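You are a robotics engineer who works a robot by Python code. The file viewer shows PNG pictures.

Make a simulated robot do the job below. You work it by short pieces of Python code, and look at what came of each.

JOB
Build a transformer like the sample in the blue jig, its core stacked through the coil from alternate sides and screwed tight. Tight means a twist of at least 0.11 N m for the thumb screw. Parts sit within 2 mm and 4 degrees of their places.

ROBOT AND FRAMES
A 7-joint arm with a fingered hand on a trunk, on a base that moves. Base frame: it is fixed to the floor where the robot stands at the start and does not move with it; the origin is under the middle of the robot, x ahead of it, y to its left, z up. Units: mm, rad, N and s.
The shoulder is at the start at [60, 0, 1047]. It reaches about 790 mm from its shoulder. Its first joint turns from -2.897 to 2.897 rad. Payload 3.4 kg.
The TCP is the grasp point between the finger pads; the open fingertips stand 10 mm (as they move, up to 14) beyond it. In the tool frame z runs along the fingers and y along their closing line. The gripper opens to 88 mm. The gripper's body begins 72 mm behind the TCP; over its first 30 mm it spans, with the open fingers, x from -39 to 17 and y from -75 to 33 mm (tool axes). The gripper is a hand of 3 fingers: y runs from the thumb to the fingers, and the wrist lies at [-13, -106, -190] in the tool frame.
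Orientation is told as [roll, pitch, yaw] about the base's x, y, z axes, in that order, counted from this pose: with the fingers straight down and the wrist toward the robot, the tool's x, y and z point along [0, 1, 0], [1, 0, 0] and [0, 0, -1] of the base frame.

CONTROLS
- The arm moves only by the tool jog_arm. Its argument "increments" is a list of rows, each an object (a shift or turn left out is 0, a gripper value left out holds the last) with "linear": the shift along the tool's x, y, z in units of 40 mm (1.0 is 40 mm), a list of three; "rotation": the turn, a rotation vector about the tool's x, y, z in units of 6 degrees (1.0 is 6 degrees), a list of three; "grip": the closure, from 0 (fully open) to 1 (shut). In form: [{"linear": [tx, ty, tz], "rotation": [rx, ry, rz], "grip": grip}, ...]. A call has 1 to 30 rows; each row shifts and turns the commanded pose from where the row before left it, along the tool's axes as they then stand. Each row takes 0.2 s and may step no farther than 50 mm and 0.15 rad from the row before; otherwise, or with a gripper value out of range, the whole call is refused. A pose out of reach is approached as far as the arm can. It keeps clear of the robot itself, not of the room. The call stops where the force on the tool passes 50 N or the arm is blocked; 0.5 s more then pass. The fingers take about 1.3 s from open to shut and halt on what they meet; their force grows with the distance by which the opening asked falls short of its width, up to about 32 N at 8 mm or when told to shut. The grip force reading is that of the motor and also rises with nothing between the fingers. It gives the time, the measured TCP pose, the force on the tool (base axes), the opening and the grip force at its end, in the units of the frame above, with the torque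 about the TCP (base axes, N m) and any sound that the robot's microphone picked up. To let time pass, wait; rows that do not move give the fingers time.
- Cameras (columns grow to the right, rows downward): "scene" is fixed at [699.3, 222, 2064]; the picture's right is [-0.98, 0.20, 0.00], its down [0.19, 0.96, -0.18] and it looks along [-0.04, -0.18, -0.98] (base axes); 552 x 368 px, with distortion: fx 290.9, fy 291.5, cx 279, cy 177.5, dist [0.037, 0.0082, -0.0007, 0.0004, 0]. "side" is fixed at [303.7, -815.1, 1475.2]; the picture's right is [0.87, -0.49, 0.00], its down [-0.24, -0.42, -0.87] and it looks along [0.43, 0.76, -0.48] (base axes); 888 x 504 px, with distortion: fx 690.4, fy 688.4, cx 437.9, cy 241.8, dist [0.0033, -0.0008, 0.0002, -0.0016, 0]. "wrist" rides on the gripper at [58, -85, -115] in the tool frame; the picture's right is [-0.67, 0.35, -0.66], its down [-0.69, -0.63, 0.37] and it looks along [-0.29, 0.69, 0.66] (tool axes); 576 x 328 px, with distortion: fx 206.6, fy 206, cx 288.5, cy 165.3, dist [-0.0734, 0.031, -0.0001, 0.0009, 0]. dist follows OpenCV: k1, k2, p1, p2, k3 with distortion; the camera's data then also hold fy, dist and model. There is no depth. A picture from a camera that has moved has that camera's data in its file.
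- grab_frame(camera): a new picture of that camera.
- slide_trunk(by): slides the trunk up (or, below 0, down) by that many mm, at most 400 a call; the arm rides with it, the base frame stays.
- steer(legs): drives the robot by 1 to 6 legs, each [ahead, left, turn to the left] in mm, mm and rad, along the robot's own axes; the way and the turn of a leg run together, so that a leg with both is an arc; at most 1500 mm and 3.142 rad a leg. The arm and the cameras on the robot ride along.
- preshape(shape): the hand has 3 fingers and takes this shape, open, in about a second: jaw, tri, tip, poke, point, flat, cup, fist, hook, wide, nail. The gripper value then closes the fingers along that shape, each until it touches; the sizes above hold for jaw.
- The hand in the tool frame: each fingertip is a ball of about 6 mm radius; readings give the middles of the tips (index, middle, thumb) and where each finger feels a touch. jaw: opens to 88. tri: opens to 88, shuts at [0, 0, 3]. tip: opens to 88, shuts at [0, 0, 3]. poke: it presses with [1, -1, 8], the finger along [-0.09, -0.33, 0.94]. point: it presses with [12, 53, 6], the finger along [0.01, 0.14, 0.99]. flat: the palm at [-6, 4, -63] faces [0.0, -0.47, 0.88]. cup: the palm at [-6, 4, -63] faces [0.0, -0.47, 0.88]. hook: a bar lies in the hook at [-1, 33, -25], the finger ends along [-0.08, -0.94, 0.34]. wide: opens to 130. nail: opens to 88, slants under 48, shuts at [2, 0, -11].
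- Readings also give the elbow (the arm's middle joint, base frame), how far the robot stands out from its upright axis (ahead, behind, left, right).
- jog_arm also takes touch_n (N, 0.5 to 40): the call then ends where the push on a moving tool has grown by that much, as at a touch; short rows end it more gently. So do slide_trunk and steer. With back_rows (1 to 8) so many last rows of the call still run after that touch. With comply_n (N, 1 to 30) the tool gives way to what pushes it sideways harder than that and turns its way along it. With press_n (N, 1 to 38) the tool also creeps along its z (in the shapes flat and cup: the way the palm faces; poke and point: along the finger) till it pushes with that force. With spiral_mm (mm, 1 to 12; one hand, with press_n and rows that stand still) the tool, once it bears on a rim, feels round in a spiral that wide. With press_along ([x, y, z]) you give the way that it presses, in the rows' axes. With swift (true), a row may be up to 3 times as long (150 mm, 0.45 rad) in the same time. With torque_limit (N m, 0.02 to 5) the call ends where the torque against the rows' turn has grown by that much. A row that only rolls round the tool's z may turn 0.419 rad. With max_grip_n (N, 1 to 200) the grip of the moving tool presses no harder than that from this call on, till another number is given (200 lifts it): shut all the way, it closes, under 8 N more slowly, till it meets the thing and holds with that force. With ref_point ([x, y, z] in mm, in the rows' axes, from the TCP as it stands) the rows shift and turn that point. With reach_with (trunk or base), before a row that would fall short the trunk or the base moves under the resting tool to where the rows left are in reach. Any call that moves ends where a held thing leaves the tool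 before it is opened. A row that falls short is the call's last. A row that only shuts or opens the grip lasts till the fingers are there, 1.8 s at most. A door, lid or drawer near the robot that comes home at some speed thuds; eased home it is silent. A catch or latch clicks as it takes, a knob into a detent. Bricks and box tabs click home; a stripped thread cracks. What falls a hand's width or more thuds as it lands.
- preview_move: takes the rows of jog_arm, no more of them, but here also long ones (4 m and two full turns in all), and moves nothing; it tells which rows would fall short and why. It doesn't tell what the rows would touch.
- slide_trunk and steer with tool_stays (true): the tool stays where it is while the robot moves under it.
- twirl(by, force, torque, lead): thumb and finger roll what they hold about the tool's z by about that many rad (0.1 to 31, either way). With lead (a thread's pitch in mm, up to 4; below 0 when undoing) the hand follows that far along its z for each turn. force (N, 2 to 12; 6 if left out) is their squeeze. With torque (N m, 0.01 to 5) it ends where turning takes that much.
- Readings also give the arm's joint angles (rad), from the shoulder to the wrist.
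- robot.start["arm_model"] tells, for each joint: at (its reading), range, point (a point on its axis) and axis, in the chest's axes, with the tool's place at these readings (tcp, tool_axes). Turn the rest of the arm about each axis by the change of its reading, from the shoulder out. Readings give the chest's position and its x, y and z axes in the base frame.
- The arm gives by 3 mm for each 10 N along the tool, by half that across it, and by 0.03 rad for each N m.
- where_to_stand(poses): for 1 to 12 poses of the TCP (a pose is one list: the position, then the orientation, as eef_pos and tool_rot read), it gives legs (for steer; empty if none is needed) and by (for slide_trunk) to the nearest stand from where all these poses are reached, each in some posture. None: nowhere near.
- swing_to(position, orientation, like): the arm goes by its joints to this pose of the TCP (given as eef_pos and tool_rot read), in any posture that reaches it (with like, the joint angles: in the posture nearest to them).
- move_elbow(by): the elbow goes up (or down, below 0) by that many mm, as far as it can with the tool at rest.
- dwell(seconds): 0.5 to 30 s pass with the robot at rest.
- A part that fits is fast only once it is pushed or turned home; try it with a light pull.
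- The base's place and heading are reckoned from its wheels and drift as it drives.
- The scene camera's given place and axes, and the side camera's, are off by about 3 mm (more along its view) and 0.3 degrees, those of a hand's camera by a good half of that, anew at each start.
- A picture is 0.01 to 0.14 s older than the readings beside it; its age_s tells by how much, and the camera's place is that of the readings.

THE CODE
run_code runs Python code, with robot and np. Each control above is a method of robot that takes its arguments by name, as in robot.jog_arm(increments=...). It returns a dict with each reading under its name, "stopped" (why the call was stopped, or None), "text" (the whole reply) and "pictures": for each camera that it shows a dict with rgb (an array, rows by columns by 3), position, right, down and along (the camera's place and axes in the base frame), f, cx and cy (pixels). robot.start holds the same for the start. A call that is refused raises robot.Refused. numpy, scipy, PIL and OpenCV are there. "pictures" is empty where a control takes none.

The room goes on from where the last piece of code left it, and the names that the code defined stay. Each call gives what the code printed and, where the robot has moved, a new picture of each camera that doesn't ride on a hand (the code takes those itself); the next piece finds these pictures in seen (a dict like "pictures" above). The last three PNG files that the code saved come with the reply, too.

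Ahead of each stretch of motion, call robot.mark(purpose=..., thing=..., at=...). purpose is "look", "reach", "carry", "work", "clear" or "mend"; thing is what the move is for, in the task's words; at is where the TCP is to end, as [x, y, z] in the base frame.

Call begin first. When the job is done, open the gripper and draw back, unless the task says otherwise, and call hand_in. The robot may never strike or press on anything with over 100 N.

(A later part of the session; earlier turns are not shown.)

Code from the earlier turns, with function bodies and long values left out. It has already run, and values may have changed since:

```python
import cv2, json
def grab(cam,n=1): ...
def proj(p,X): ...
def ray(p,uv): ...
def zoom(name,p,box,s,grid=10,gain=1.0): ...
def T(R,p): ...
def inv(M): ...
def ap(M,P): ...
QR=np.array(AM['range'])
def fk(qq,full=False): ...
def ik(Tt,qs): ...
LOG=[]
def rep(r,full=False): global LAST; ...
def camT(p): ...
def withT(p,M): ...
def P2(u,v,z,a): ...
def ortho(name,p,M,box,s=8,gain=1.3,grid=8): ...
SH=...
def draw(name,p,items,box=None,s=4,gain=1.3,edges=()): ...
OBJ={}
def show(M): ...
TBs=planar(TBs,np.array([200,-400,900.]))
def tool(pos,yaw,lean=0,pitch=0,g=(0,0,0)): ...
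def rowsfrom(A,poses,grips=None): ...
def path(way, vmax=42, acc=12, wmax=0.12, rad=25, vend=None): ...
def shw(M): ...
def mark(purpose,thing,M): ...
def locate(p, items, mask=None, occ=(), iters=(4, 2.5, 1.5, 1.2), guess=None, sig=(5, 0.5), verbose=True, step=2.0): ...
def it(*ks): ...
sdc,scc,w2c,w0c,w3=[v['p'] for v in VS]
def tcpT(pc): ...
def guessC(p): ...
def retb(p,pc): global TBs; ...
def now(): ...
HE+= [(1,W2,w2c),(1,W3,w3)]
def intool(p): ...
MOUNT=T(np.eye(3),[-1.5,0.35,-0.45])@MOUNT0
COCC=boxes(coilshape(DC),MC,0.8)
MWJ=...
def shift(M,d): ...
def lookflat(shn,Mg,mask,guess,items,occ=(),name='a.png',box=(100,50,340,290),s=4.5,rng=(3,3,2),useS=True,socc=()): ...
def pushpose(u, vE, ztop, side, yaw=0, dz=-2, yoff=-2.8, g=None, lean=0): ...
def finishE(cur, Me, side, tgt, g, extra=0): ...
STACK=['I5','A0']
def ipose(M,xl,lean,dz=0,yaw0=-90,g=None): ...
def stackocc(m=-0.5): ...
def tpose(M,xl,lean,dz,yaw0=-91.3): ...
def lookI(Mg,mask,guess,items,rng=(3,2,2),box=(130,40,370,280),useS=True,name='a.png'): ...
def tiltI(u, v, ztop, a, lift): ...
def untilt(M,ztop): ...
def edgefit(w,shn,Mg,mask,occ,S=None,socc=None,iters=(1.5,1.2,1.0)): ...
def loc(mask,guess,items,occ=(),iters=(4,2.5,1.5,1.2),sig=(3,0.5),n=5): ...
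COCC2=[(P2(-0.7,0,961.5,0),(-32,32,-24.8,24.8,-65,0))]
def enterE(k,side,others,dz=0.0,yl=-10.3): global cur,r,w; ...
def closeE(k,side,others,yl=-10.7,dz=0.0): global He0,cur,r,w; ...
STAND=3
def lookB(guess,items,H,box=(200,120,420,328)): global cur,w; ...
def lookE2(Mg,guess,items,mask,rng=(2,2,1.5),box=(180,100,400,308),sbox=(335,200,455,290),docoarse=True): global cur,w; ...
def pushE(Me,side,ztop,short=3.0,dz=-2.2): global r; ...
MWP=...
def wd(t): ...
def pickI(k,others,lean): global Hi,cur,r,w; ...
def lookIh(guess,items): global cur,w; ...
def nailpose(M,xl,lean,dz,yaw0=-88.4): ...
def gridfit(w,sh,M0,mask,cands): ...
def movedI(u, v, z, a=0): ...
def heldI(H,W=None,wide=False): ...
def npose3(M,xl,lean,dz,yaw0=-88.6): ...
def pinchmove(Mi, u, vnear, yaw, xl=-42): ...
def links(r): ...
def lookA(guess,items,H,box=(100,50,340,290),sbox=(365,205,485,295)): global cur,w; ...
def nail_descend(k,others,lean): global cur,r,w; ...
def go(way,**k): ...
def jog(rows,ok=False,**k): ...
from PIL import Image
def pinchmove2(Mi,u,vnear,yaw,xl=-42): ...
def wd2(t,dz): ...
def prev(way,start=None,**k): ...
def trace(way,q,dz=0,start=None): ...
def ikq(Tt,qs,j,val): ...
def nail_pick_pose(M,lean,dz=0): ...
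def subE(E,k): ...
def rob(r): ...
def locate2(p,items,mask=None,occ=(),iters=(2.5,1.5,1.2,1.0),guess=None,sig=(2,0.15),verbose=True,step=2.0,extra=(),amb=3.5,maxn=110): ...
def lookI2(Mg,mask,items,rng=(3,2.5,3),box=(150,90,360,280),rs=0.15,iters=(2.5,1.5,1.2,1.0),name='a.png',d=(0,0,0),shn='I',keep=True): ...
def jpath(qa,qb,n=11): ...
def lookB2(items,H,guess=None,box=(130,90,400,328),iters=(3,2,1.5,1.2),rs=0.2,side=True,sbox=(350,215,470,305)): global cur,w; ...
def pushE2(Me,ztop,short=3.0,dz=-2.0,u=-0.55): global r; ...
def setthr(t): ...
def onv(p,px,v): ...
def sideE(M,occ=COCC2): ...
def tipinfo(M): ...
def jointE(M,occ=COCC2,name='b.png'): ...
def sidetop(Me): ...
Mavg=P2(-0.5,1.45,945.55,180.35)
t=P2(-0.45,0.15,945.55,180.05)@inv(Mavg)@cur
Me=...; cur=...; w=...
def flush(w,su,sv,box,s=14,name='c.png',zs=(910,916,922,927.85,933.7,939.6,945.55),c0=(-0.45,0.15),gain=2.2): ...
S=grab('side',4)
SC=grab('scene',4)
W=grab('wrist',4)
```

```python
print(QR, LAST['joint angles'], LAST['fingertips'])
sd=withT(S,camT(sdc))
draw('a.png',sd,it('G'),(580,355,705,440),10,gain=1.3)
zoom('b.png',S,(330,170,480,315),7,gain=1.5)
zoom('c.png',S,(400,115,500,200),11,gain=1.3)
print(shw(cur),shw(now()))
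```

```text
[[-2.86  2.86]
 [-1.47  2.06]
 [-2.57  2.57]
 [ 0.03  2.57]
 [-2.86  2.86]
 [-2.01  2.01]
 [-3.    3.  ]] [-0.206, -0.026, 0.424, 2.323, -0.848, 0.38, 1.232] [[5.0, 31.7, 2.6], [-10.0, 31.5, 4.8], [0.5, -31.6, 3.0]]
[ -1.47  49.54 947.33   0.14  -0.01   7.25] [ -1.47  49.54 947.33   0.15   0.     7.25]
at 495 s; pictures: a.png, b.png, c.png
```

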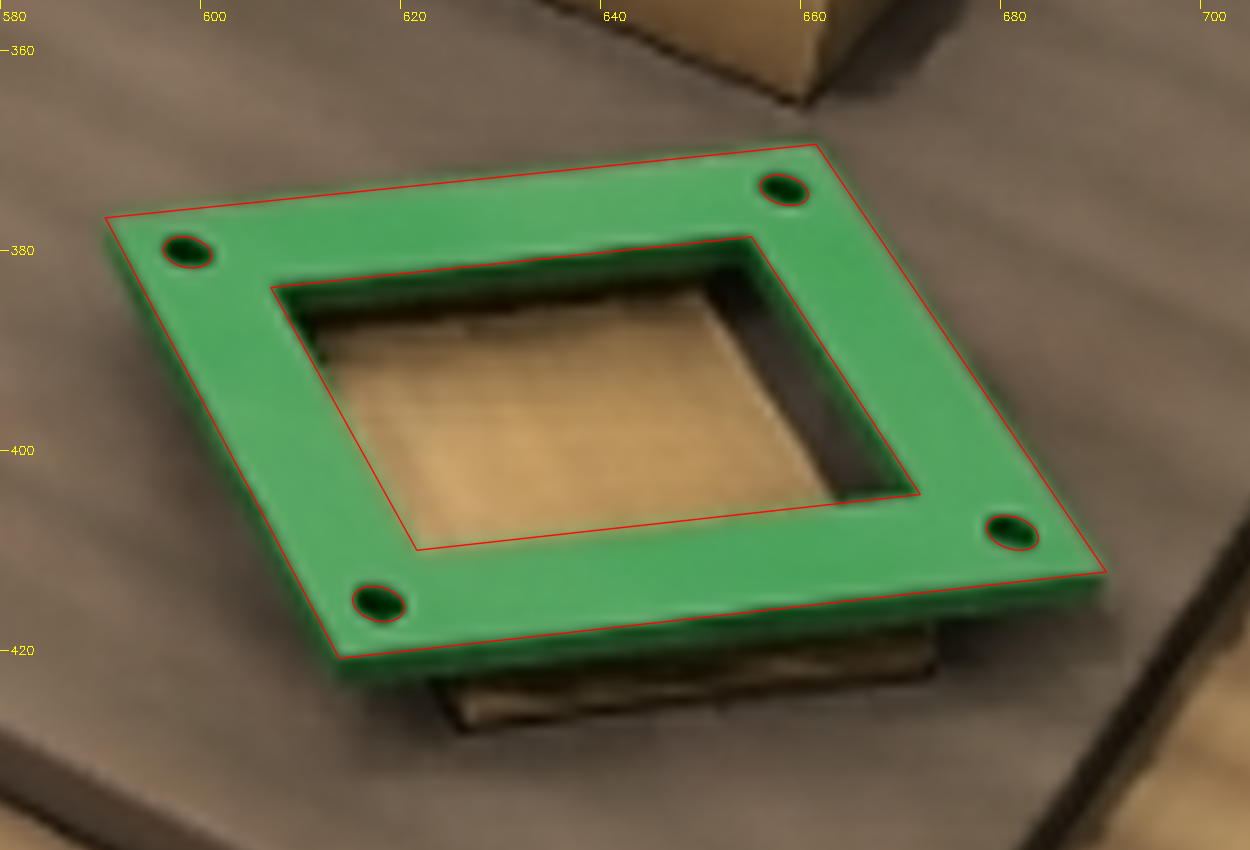

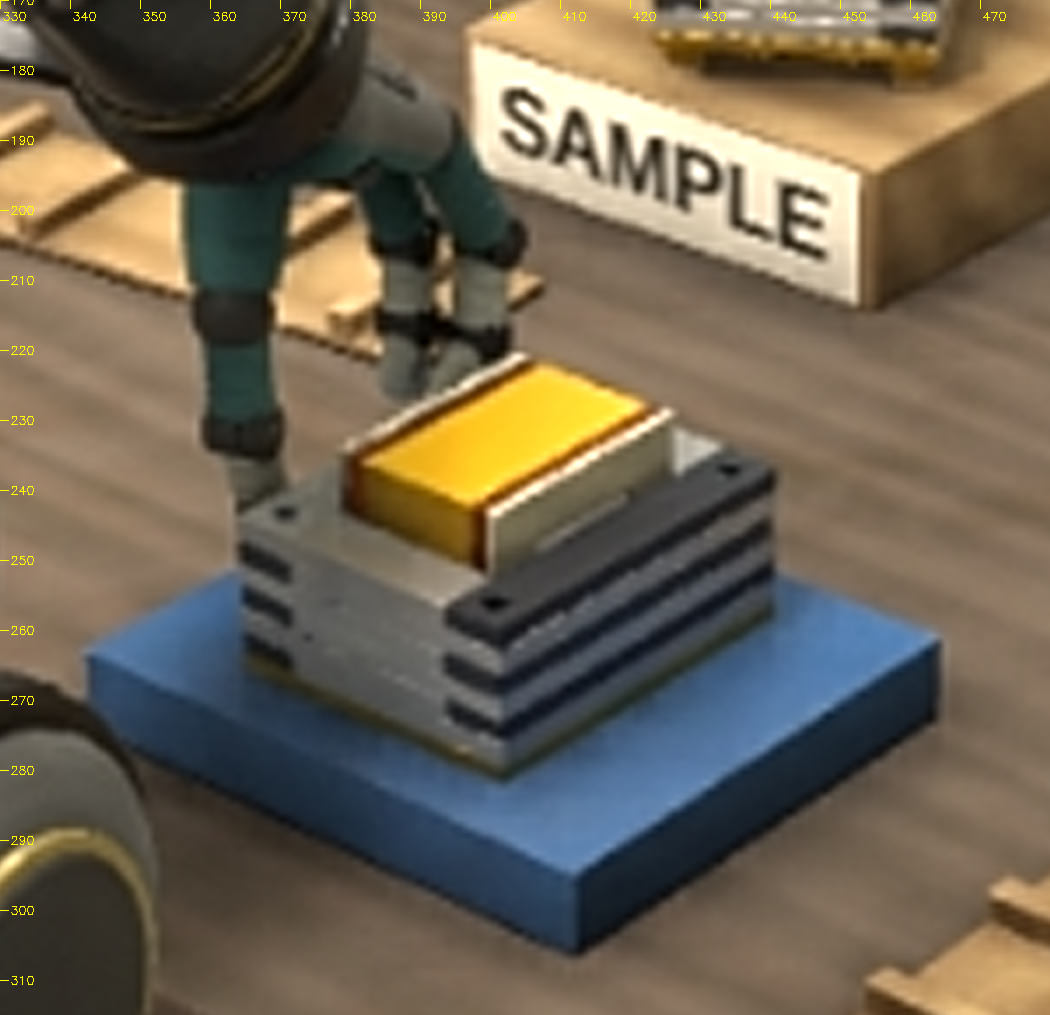

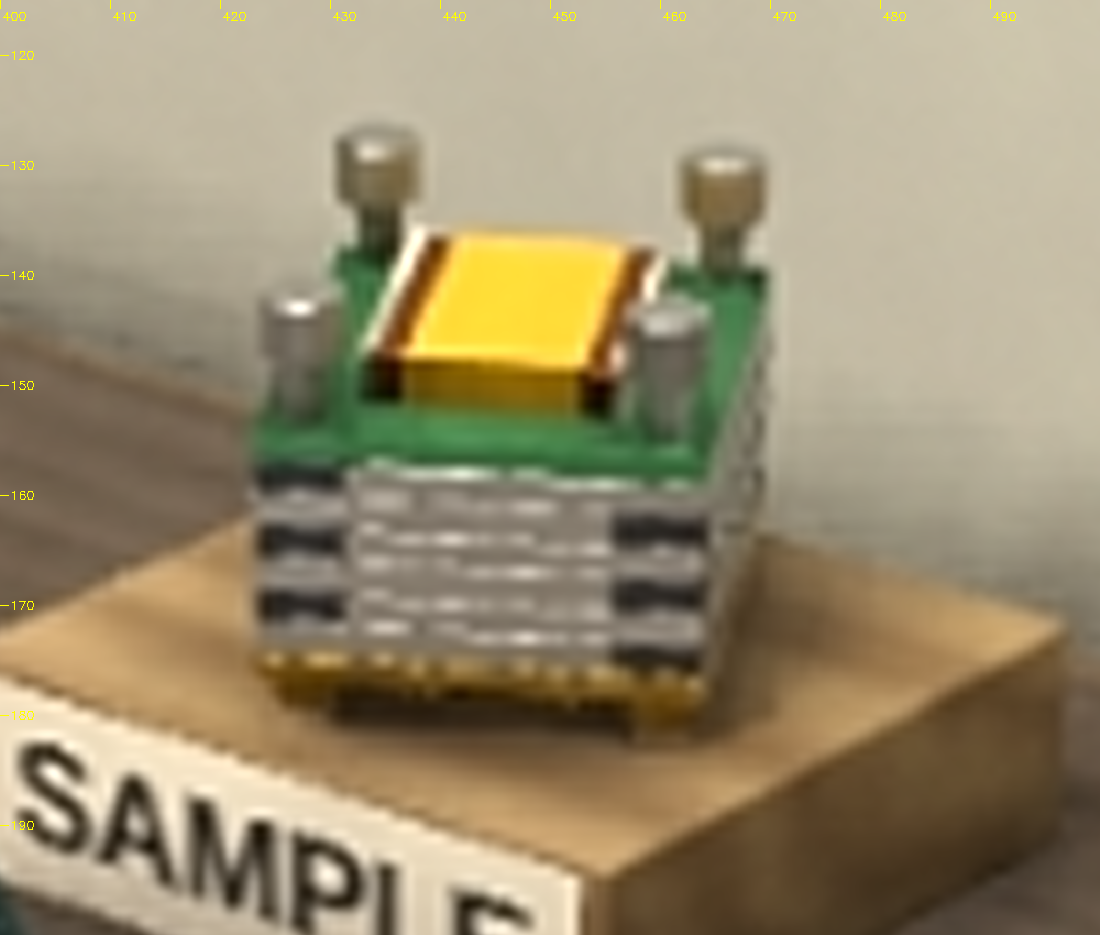

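```python
seenw=set()
for l in LOG:
    if l.get('shape')=='jaw' and 'fingertips' in l:
        k=round(l['gripper_width']/2)
        if k not in seenw: seenw.add(k); print(l['time_s'],l['gripper_width'],l['finger_force'],l['fingertips'],l.get('touch'))
r=LAST; Cch=inv(TBs)@T(np.array(r['chest axes']).T,r['chest position']); qn=np.array(r['joint angles'])
print(shw(Cch@fk(qn)))
Mg=OBJ['G'][1]; gy=show(Mg)[5]
for yaw in (gy,gy-180):
    way=[cur,shift(cur,[0,7,0]),shift(cur,[0,9,55]),tool([-50.2,-432.8,985],yaw),tool([-50.2,-432.8,901],yaw),tool([-50.2,-432.8,990],yaw),tool([0,0,990],90 if yaw>0 else -90),tool([0,0,951],90 if yaw>0 else -90)]
    qq=qn.copy(); print('yaw',yaw)
    for a,b in zip(way[:-1],way[1:]):
        ps=path([a,b])
        for P_ in ps: qq,e=ik(inv(Cch)@P_,qq)
        print('  ',shw(b).round(0),qq.round(2),round(e,1),'wd min',round(min(wd(P_) for P_ in ps)),'elbow',ap(Cch,fk(qq,True)[1][3]).round(0))
```

```text
111.9 77.9 0.1 [[5.3, 44.5, 3.5], [-9.1, 42.3, 4.2], [0.7, -49.5, 1.1]] None
114.1 71.6 4.1 [[4.6, 38.5, 4.8], [-8.2, 39.5, 2.6], [-0.3, -39.7, 3.3]] None
115.4 68.5 0.0 [[4.1, 41.6, 2.8], [-8.2, 39.5, 2.6], [0.0, -41.8, 2.9]] [None, [-9.9, 49.1, 0.0], None]
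117.4 61.9 13.9 [[5.2, 36.1, 3.2], [-9.2, 37.1, 2.5], [0.5, -35.5, 3.5]] [[5.2, 32.3, 4.1], [-9.3, 33.4, 2.8], [-0.6, -31.1, 3.3]]
119.3 60.9 14.3 [[5.2, 36.1, 3.2], [-10.0, 35.7, 4.3], [0.5, -35.5, 3.5]] [[4.8, 33.2, 4.2], [-9.7, 33.2, 3.1], [0.1, -30.6, 3.2]]
123.6 58.4 14.1 [[5.2, 36.1, 3.2], [-10.0, 35.7, 4.3], [0.5, -35.5, 3.5]] [[4.1, 32.9, 3.5], [-10.2, 32.9, 2.4], [0.2, -30.8, 2.3]]
134.6 50.4 0.1 [[4.8, 31.1, 3.9], [-8.9, 31.2, 4.1], [-0.6, -31.5, 3.0]] [[10.6, 31.2, 2.6], None, None]
140.2 51.0 0.0 [[5.2, 32.1, 4.5], [-8.9, 31.2, 4.1], [-0.6, -31.5, 3.0]] None
178.1 80.2 0.1 [[5.0, 48.2, 2.7], [-8.4, 43.6, 4.0], [-0.5, -48.9, 1.9]] None
180.7 70.1 0.0 [[5.0, 40.3, 4.2], [-9.1, 40.3, 3.6], [0.0, -41.3, 2.5]] None
255.2 83.1 0.1 [[4.8, 48.6, 2.0], [-8.7, 50.5, 3.6], [-1.1, -51.0, 0.8]] None
272.8 56.8 14.0 [[5.1, 34.3, 4.3], [-10.9, 35.5, 4.0], [-0.4, -36.6, 1.7]] [[4.9, 31.4, 4.0], [-10.8, 30.7, 2.9], [0.2, -31.7, 2.3]]
275.7 66.6 0.1 [[5.2, 39.0, 4.1], [-8.3, 39.3, 3.0], [-0.2, -41.2, 1.5]] None
281.8 53.1 4.4 [[5.5, 30.3, 3.1], [-9.4, 31.4, 2.5], [0.6, -32.4, 3.5]] [[9.9, 30.5, 2.0], None, [5.9, -33.0, 2.4]]
326.4 81.4 0.0 [[3.6, 49.2, 2.2], [-8.4, 45.2, 4.6], [1.1, -47.7, 2.1]] None
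[  0.02  49.52 945.     0.21  -0.03   7.32]
yaw -42.111415272286834
   [ -1.  57. 947.   0.  -0.   7.] [-0.22 -0.02  0.44  2.31 -0.85  0.4   1.25] 0.0 wd min 296 elbow [-309. -125. 1316.]
   [  -1.   59. 1002.    0.   -0.    7.] [-0.27 -0.14  0.37  2.22 -0.52  0.53  0.91] 0.0 wd min 298 elbow [-339. -133. 1317.]
   [ -50. -433.  985.    0.    0.  -42.] [-0.2  -0.11 -1.03  2.21 -0.05  0.35 -0.08] 0.0 wd min 240 elbow [-335. -175. 1316.]
   [ -50. -433.  901.    0.    0.  -42.] [ 0.26  0.19 -0.63  2.29  1.3   0.18 -1.35] 0.0 wd min 304 elbow [-264. -183. 1306.]
   [ -50. -433.  990.    0.    0.  -42.] [ 0.08 -0.09 -0.76  2.2   0.04  0.37 -0.15] 0.0 wd min 305 elbow [-331. -168. 1316.]
   [  0.   0. 990.   0.   0. -90.] [-0.18  0.36  0.58  1.73 -0.64  1.61  2.49] 0.0 wd min 271 elbow [-217. -104. 1288.]
   [  0.   0. 951.   0.   0. -90.] [-0.2   0.43  0.56  1.78 -0.67  1.53  2.56] 0.0 wd min 413 elbow [-202. -100. 1279.]
yaw -222.11141527228682
   [ -1.  57. 947.   0.  -0.   7.] [-0.22 -0.02  0.44  2.31 -0.85  0.4   1.25] 0.0 wd min 296 elbow [-309. -125. 1316.]
   [  -1.   59. 1002.    0.   -0.    7.] [-0.27 -0.14  0.37  2.22 -0.52  0.53  0.91] 0.0 wd min 298 elbow [-339. -133. 1317.]
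   [ -50. -433.  985.    0.    0.  138.] [-1.95 -0.87 -2.34  1.11 -0.42  2.01 -2.86] 0.0 wd min 277 elbow [-230. -334. 1205.]
   [ -50. -433.  901.    0.    0.  138.] [-1.94 -0.98 -2.38  1.21 -0.48  1.82 -2.85] 0.0 wd min 512 elbow [-226. -350. 1179.]
   [ -50. -433.  990.    0.    0.  138.] [-1.99 -0.84 -2.42  1.1  -0.38  2.01 -2.9 ] 0.0 wd min 513 elbow [-226. -328. 1210.]
   [  0.   0. 990.   0.   0. -90.] [-2.74 -1.02 -1.53  1.93 -1.15  2.01 -3.  ] 63.7 wd min 408 elbow [-115. -200. 1193.]
   [  0.   0. 951.   0.   0. -90.] [-2.77 -1.11 -1.59  1.94 -1.24  2.01 -3.  ] 53.4 wd min 413 elbow [-101. -197. 1170.]
at 495 s; pictures: none, as the robot has not moved
```

```python
for yaw,via in ((gy+90,[40,-150,1000]),(gy-90,[-20,-150,1000])):
    way=[cur,shift(cur,[0,7,0]),shift(cur,[0,9,55]),tool(via,(7+yaw)/2),tool([-50.2,-432.8,975],yaw),tool([-50.2,-432.8,901],yaw),tool([-50.2,-432.8,990],yaw),tool([0,0,990],90 if yaw>0 else -90),tool([0,0,951],90 if yaw>0 else -90)]
    qq=qn.copy(); print('yaw',yaw)
    for a,b in zip(way[:-1],way[1:]):
        ps=path([a,b])
        for P_ in ps: qq,e=ik(inv(Cch)@P_,qq)
        print('  ',shw(b).round(0),qq.round(2),round(e,1),'wd min',round(min(wd(P_) for P_ in ps)),'elbow',ap(Cch,fk(qq,True)[1][3]).round(0))
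    for wy in (way[1:6],way[1:]):
        rows=rowsfrom(cur,path([cur]+wy,vmax=80,acc=30,wmax=0.25))
        print(len(rows),robot.preview_move(increments=rows[:30])['text'])
```

```text
yaw 47.888584727713166
   [ -1.  57. 947.   0.  -0.   7.] [-0.22 -0.02  0.44  2.31 -0.85  0.4   1.25] 0.0 wd min 296 elbow [-309. -125. 1316.]
   [  -1.   59. 1002.    0.   -0.    7.] [-0.27 -0.14  0.37  2.22 -0.52  0.53  0.91] 0.0 wd min 298 elbow [-339. -133. 1317.]
   [  40. -150. 1000.    0.    0.   27.] [-0.67 -0.17 -0.85  2.21  0.49  0.58 -1.03] 0.0 wd min 293 elbow [-333. -178. 1315.]
   [ -50. -433.  975.    0.    0.   48.] [ 0.32  0.65 -0.98  1.6   1.06  1.64 -2.33] 0.0 wd min 322 elbow [-176. -226. 1250.]
   [ -50. -433.  901.    0.    0.   48.] [ 0.37  0.78 -0.9   1.67  1.15  1.53 -2.46] 0.0 wd min 440 elbow [-155. -241. 1224.]
   [ -50. -433.  990.    0.    0.   48.] [ 0.31  0.63 -0.99  1.58  1.05  1.66 -2.3 ] 0.0 wd min 441 elbow [-180. -224. 1254.]
   [  0.   0. 990.   0.   0.  90.] [-0.68  0.13 -0.6   2.    0.81  1.13 -1.89] 0.0 wd min 345 elbow [-271. -121. 1309.]
   [  0.   0. 951.   0.   0.  90.] [-0.66  0.21 -0.58  2.05  0.91  1.07 -2.01] 0.0 wd min 358 elbow [-254. -109. 1303.]
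11 every row is in reach
fingertips at the last pose, as now bent (base frame): [[842.0, -333.0, 897.0], [856.0, -338.0, 896.0], [824.0, -394.0, 896.0]]
18 every row is in reach
fingertips at the last pose, as now bent (base frame): [[707.0, 84.0, 947.0], [721.0, 90.0, 946.0], [735.0, 28.0, 947.0]]
yaw -132.11141527228682
   [ -1.  57. 947.   0.  -0.   7.] [-0.22 -0.02  0.44  2.31 -0.85  0.4   1.25] 0.0 wd min 296 elbow [-309. -125. 1316.]
   [  -1.   59. 1002.    0.   -0.    7.] [-0.27 -0.14  0.37  2.22 -0.52  0.53  0.91] 0.0 wd min 298 elbow [-339. -133. 1317.]
   [ -20. -150. 1000.    0.    0.  -63.] [ 0.06 -0.23  0.35  2.31 -0.67  1.02  1.73] 0.0 wd min 290 elbow [-358. -131. 1316.]
   [ -50. -433.  975.    0.    0. -132.] [ 0.49  0.31 -0.04  1.79 -0.65  1.26  2.05] 0.0 wd min 296 elbow [-233. -199. 1292.]
   [ -50. -433.  901.    0.    0. -132.] [ 0.48  0.45 -0.05  1.86 -0.7   1.1   2.18] 0.0 wd min 401 elbow [-204. -213. 1274.]
   [ -50. -433.  990.    0.    0. -132.] [ 0.49  0.29 -0.04  1.77 -0.65  1.3   2.02] 0.0 wd min 402 elbow [-238. -196. 1295.]
   [  0.   0. 990.   0.   0. -90.] [-0.23  0.35  0.52  1.73 -0.62  1.6   2.47] 0.0 wd min 357 elbow [-220. -101. 1289.]
   [  0.   0. 951.   0.   0. -90.] [-0.24  0.42  0.5   1.78 -0.65  1.52  2.54] 0.0 wd min 413 elbow [-206.  -96. 1280.]
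14 every row is in reach
fingertips at the last pose, as now bent (base frame): [[829.0, -394.0, 896.0], [815.0, -389.0, 895.0], [847.0, -333.0, 897.0]]
21 every row is in reach
fingertips at the last pose, as now bent (base frame): [[739.0, 30.0, 947.0], [725.0, 25.0, 946.0], [711.0, 87.0, 947.0]]
at 495 s; pictures: scene, side
```

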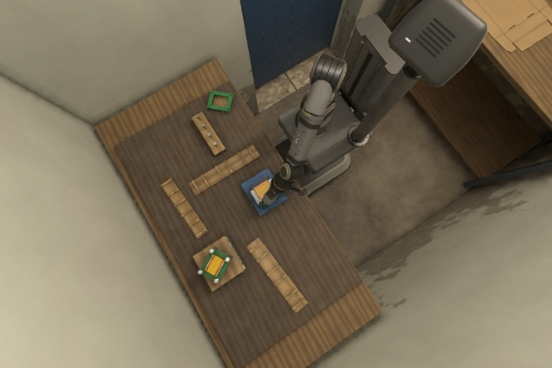

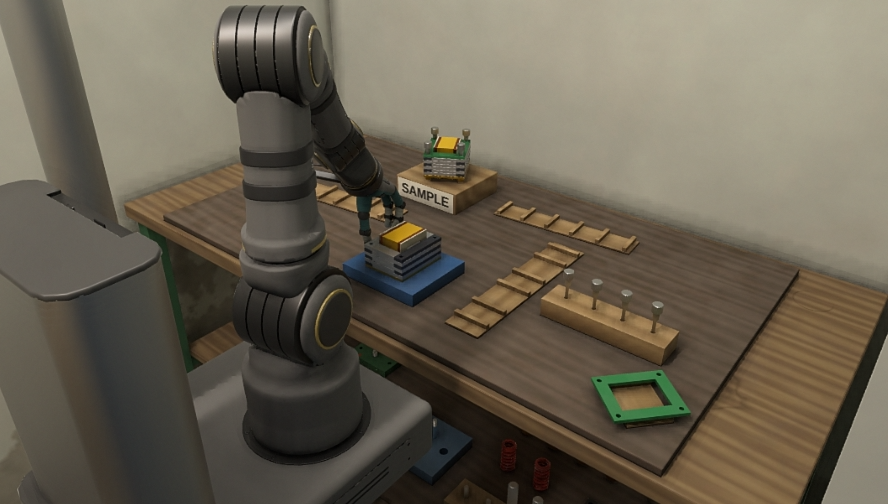

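```python
GG=np.array([-1.2,0,2.0])
def gpose(M,dz=0,g=None): return tool(ap(M,[0,0,-2.5+dz]),show(M)[5]-90,0,0,GG if g is None else g)
gp=gpose(Mg); hov=shift(gp,[0,0,24]); print(shw(gp))
mark('clear','E plate',shift(cur,[0,9,50]))
a1=shift(cur,[0,7,1]); a2=shift(cur,[0,9,50])
ps=path([cur,a1,a2,tool([-20,-150,1000],-63),shift(gp,[0,0,70]),hov],vmax=44,acc=9,wmax=0.14,rad=8)
n0=next(i for i,P_ in enumerate(ps) if P_[2,3]>985)
print(len(ps),n0,[shw(P_).round(0) for P_ in ps[:7]])
rows=rowsfrom(cur,ps,[None if i<n0 else 0.0 for i in range(len(ps))])
print(robot.preview_move(increments=rows)['text'] if len(rows)<=30 else len(rows))
```

```text
[ -49.27 -433.58  900.03    0.      0.   -132.11]
25 2 [array([ -1.,  54., 949.,   0.,  -0.,   7.]), array([ -1.,  57., 962.,   0.,  -0.,   7.]), array([ -1.,  58., 985.,   0.,  -0.,   7.]), array([ -2.,  48., 997.,   0.,  -0.,   4.]), array([ -4.,  26., 998.,   0.,   0.,  -4.]), array([ -6.,   3., 998.,   0.,   0., -11.]), array([ -8., -20., 998.,   0.,   0., -19.])]
every row is in reach
fingertips at the last pose, as now bent (base frame): [[831.0, -395.0, 919.0], [817.0, -389.0, 918.0], [848.0, -334.0, 920.0]]
at 495 s; pictures: scene, side
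```

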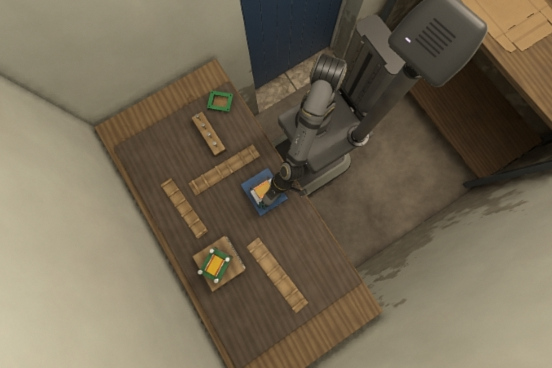

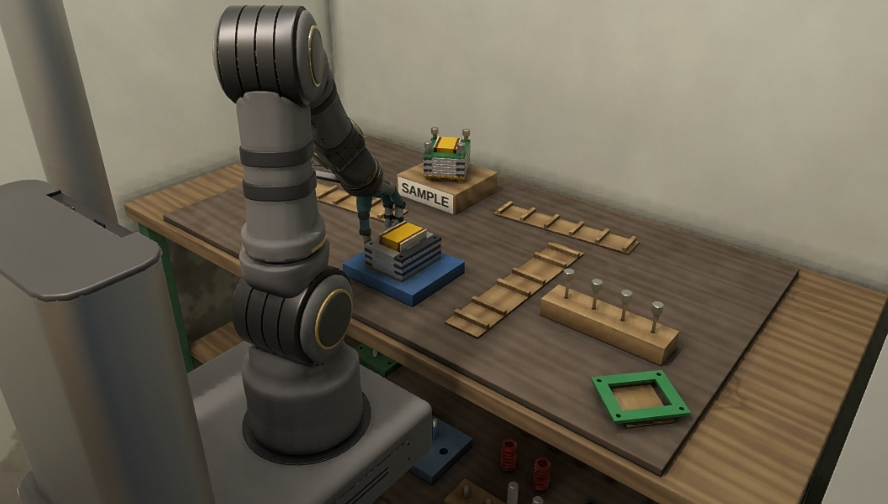

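```python
a0=shift(cur,[0,3,0]); a1=shift(cur,[0,7.5,2]); 
ps=[a0]+path([a0,a1,a2,tool([-20,-150,1000],-63),shift(gp,[0,0,70]),hov],vmax=44,acc=9,wmax=0.14,rad=8)
n0=next(i for i,P_ in enumerate(ps) if P_[2,3]>990)
rows=rowsfrom(cur,ps,[None if i<n0 else 0.0 for i in range(len(ps))])
mark('reach','green frame',gp)
r=jog(rows+[{}],ok=True); print(r['joint angles'],r['fingertips'],shw(now()))
W=grab('wrist',6); S=grab('side',4)
zoom('a.png',W,(0,0,576,328),2.4,grid=50,gain=1.2); zoom('b.png',S,(540,220,740,440),5,grid=20,gain=1.3)
```

```text
t 501.1 pos [836.7, -363.6, 922.7] rot [0.0, 0.004, -1.929] F [-0.1, -0.1, -0.4] M [0.01, 0.01, 0.01] w 80.4 gf 0.1 stop None
   joints allow a turn about the tool's z of [1.92, -1.222]
[0.485, 0.414, -0.056, 1.834, -0.677, 1.14, 2.136] [[4.8, 49.2, 1.7], [-10.0, 50.0, 3.4], [0.3, -49.8, 1.0]] [ -49.59 -432.49  924.18    0.04    0.44 -132.08]
at 502 s; pictures: scene, side, a.png, b.png
```

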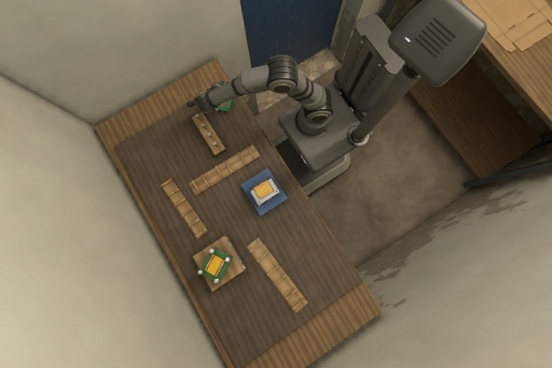

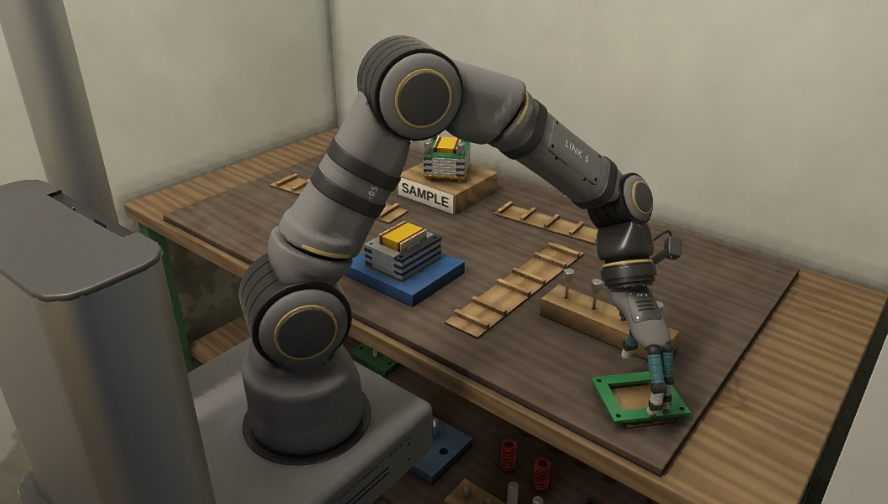

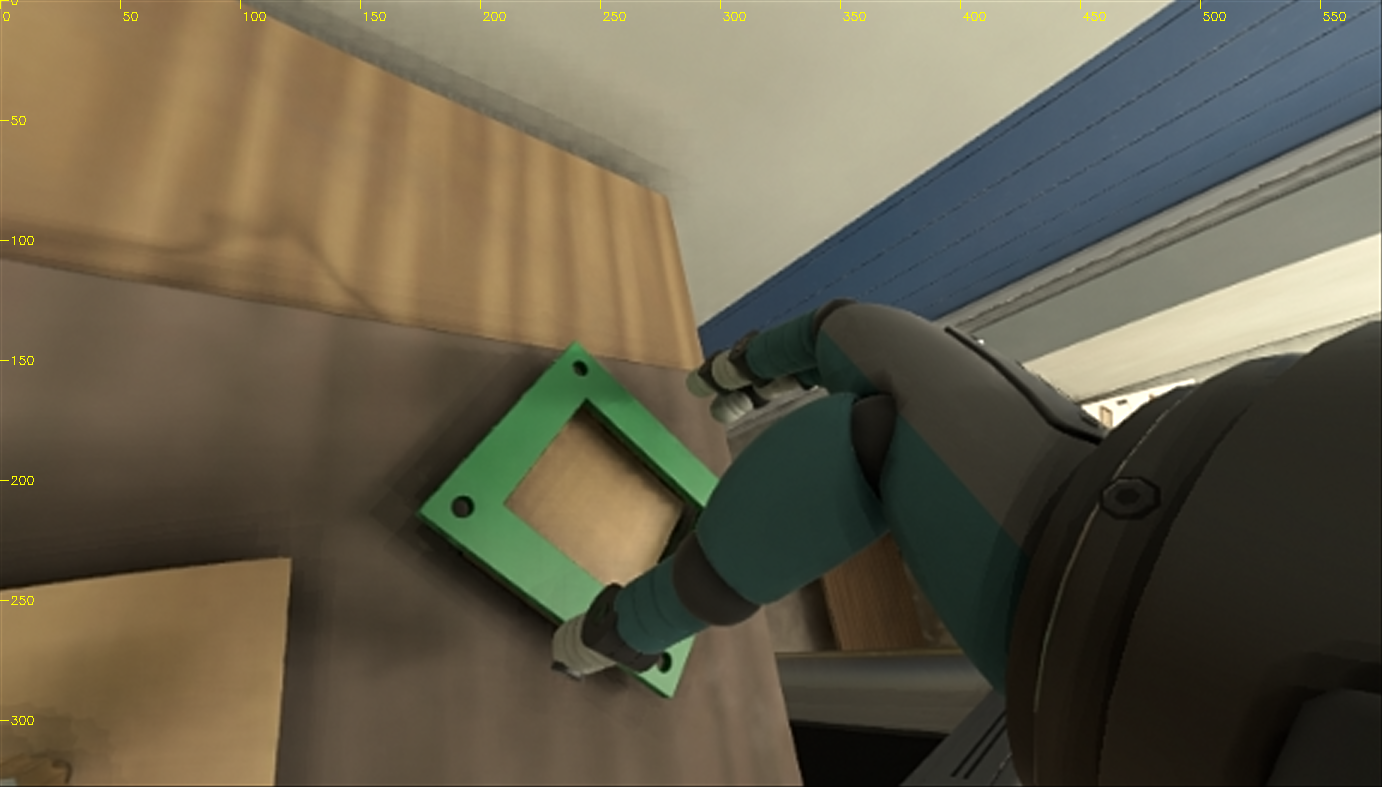

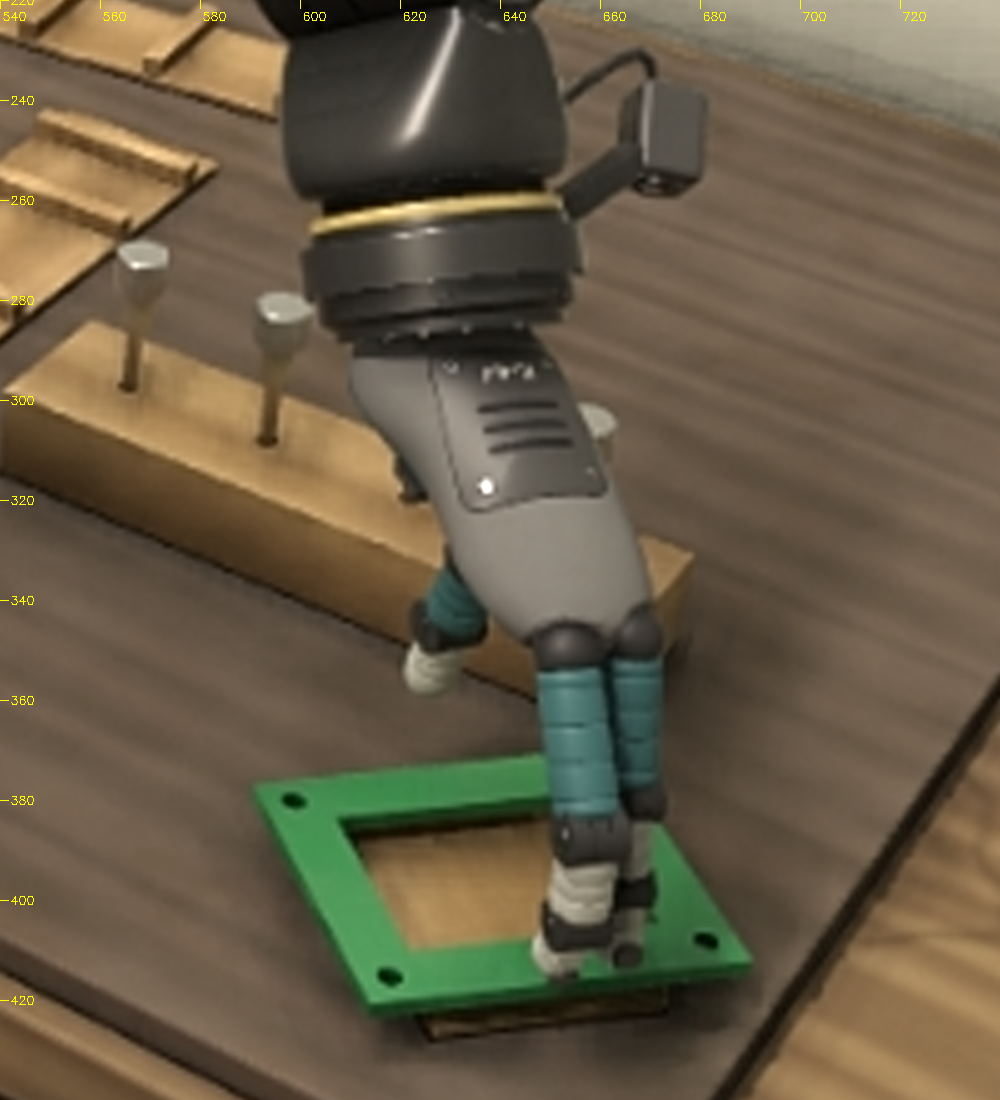

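```python
g=guessC(W)
w,Es=locate(W,it('G'),MWJ,guess=g,sig=(5,0.4),iters=(5,3,1.5,1.2)); c=tcpT(w); print(shw(c),'target',shw(hov))
draw('a.png',w,it('G'),(160,130,330,300),6,edges=Es)
D=inv(Mg)@c; print('tips in G',ap(D,np.array(r['fingertips'])))
Mx=T(np.array([[0,0,-1],[1,0,0],[0,-1,0.]]),[0,0,0]); print(np.linalg.det(Mx[:3,:3]))
ortho('b.png',intool(W),Mx,(-75,-20,70,90),s=8,gain=1.6,grid=10)
zoom('c.png',S,(330,200,480,315),8,gain=1.5)
```

```text
locate n 208 mad 0.11 bias [-0.16 -0.03] dpos [-2.35 -0.71  0.04] drot [-0.04 -0.11  0.04]
[ -51.64 -433.39  924.31    0.16    0.51 -132.01] target [ -49.27 -433.58  924.03    0.      0.   -132.11]
tips in G [[  4.21 -50.62  21.65]
 [-10.59 -51.43  19.91]
 [ -0.47  48.36  23.22]]
1.0
at 502 s; pictures: a.png, b.png, c.png
```

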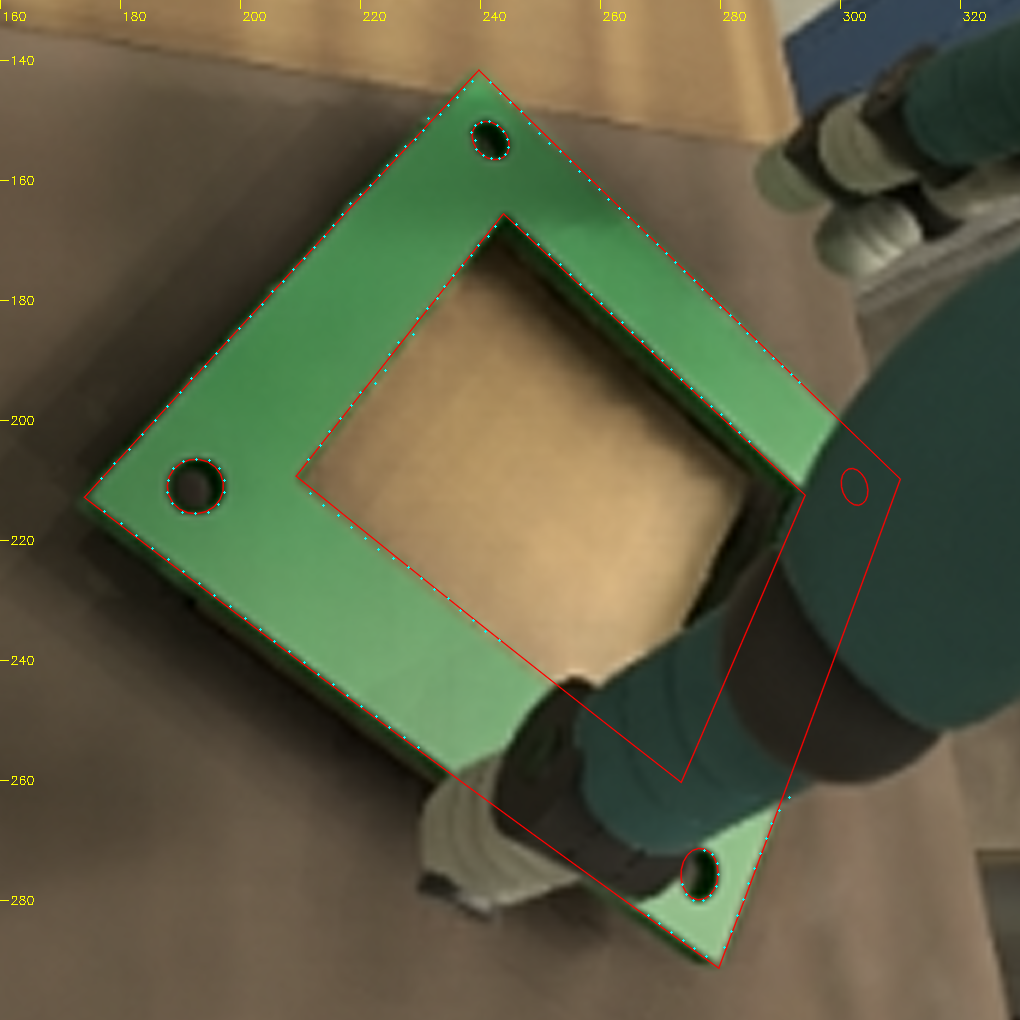

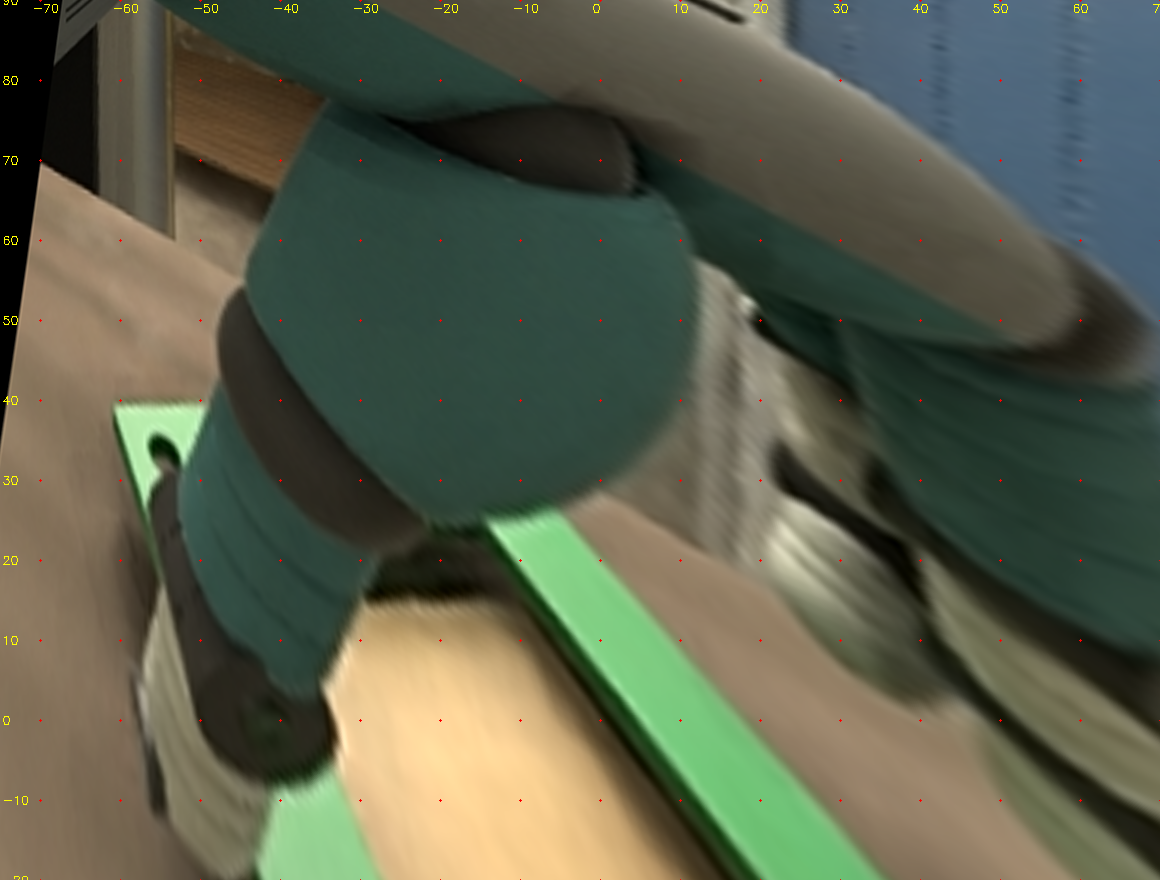

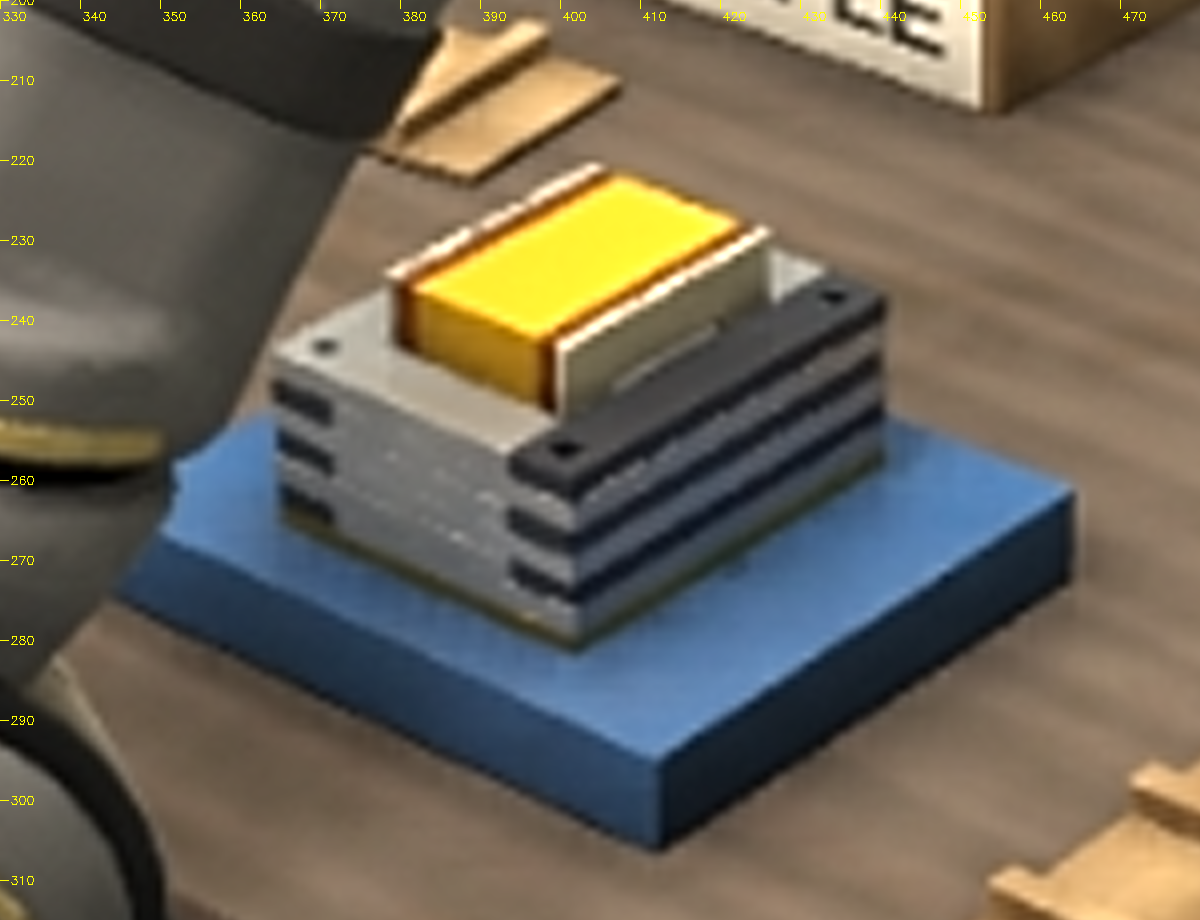

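```python
cur=retb(W,w); HE.append((STAND,W,w))
sd=withT(S,camT(sdc))
def tri(views):
    A=np.zeros((3,3));b=np.zeros(3)
    for p,uv in views:
        d=ray(p,np.array([uv],float))[0]; d/=np.linalg.norm(d); Q=np.eye(3)-np.outer(d,d); A+=Q; b+=Q@p['position']
    X=np.linalg.solve(A,b); return X,[np.round(proj(p,X)[0]-uv,2) for p,uv in views]
tips=ap(cur,np.array(r['fingertips'])); print(proj(w,tips),proj(sd,tips))
for a,b in (((258,261),(630,343.5)),((241,269),(626,353))):
    X,e=tri([(w,a),(sd,b)]); print(ap(inv(cur),X),e)
zoom('a.png',S,(610,320,680,425),10,gain=1.8); zoom('b.png',W,(220,220,310,295),12,gain=2.2)
```

```text
[[293.44 159.29]
 [303.09 170.52]
 [243.   267.7 ]] [[662.7  408.39]
 [650.66 411.37]
 [625.82 354.68]]
[  3.04 -48.5  -17.45] [array([0.25, 0.59]), array([0.24, 0.11])]
[  1.35 -51.49  -0.1 ] [array([0.19, 0.46]), array([0.2, 0.1])]
at 502 s; pictures: a.png, b.png
```

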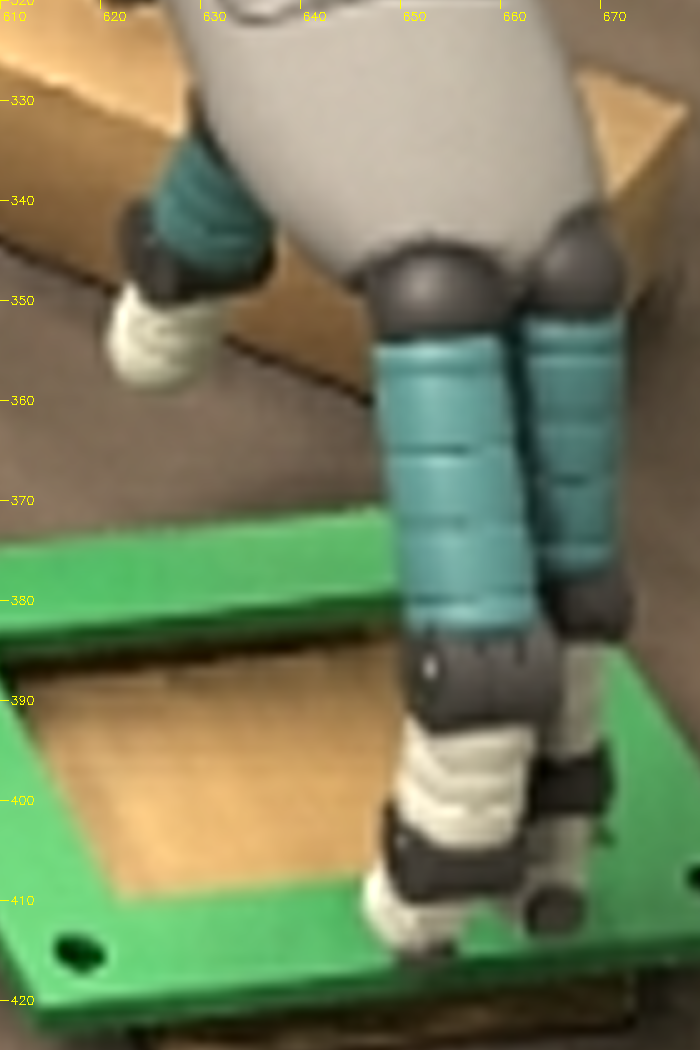

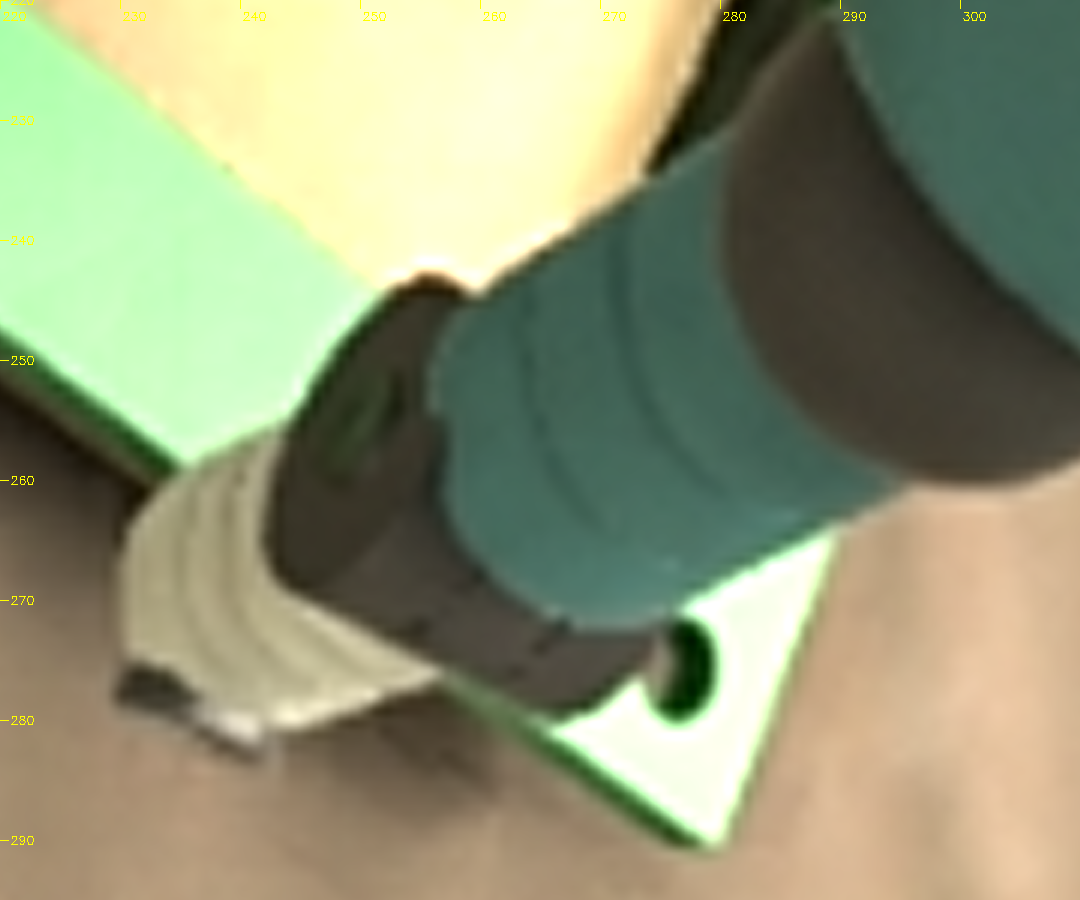

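```python
GG=np.array([-1.0,0,1.8]); gp=gpose(Mg)
ps=path([cur,shift(gp,[0,0,10]),gp],vmax=8,acc=3,rad=4,vend=2)
r=jog(rowsfrom(cur,ps)+[{}],ok=True)
W=grab('wrist',6); w,Es=locate(W,it('G'),MWJ,guess=guessC(W),sig=(3,0.3),iters=(3,1.5,1.2)); cur=retb(W,w); print(shw(cur),'target',shw(gp))
D=inv(Mg)@cur; print('tips in G',ap(D,np.array(r['fingertips'])),'centre',ap(D,GG))
draw('a.png',w,it('G'),(170,120,340,310),5.5,edges=Es); S=grab('side',4); zoom('b.png',S,(580,330,700,440),9,gain=1.5)
```

```text
t 505.8 pos [840.1, -364.6, 898.5] rot [0.004, -0.003, -1.928] F [-1.4, -0.1, 0.1] M [-0.01, -0.01, 0.03] w 80.4 gf 0.0 stop None
   joints allow a turn about the tool's z of [1.92, -1.396]
locate n 187 mad 0.155 bias [-0.14 -0.03] dpos [-0.18  0.83  0.69] drot [-0.07 -0.09  0.05]
[ -49.35 -433.69  900.04    0.25   -0.1  -131.98] target [ -49.42 -433.45  899.83    0.      0.   -132.11]
tips in G [[  6.13 -49.32  -2.09]
 [ -8.66 -50.16  -3.85]
 [  1.4   49.67  -1.58]] centre [ 0.22 -0.14 -2.3 ]
at 508 s; pictures: scene, side, a.png, b.png
```

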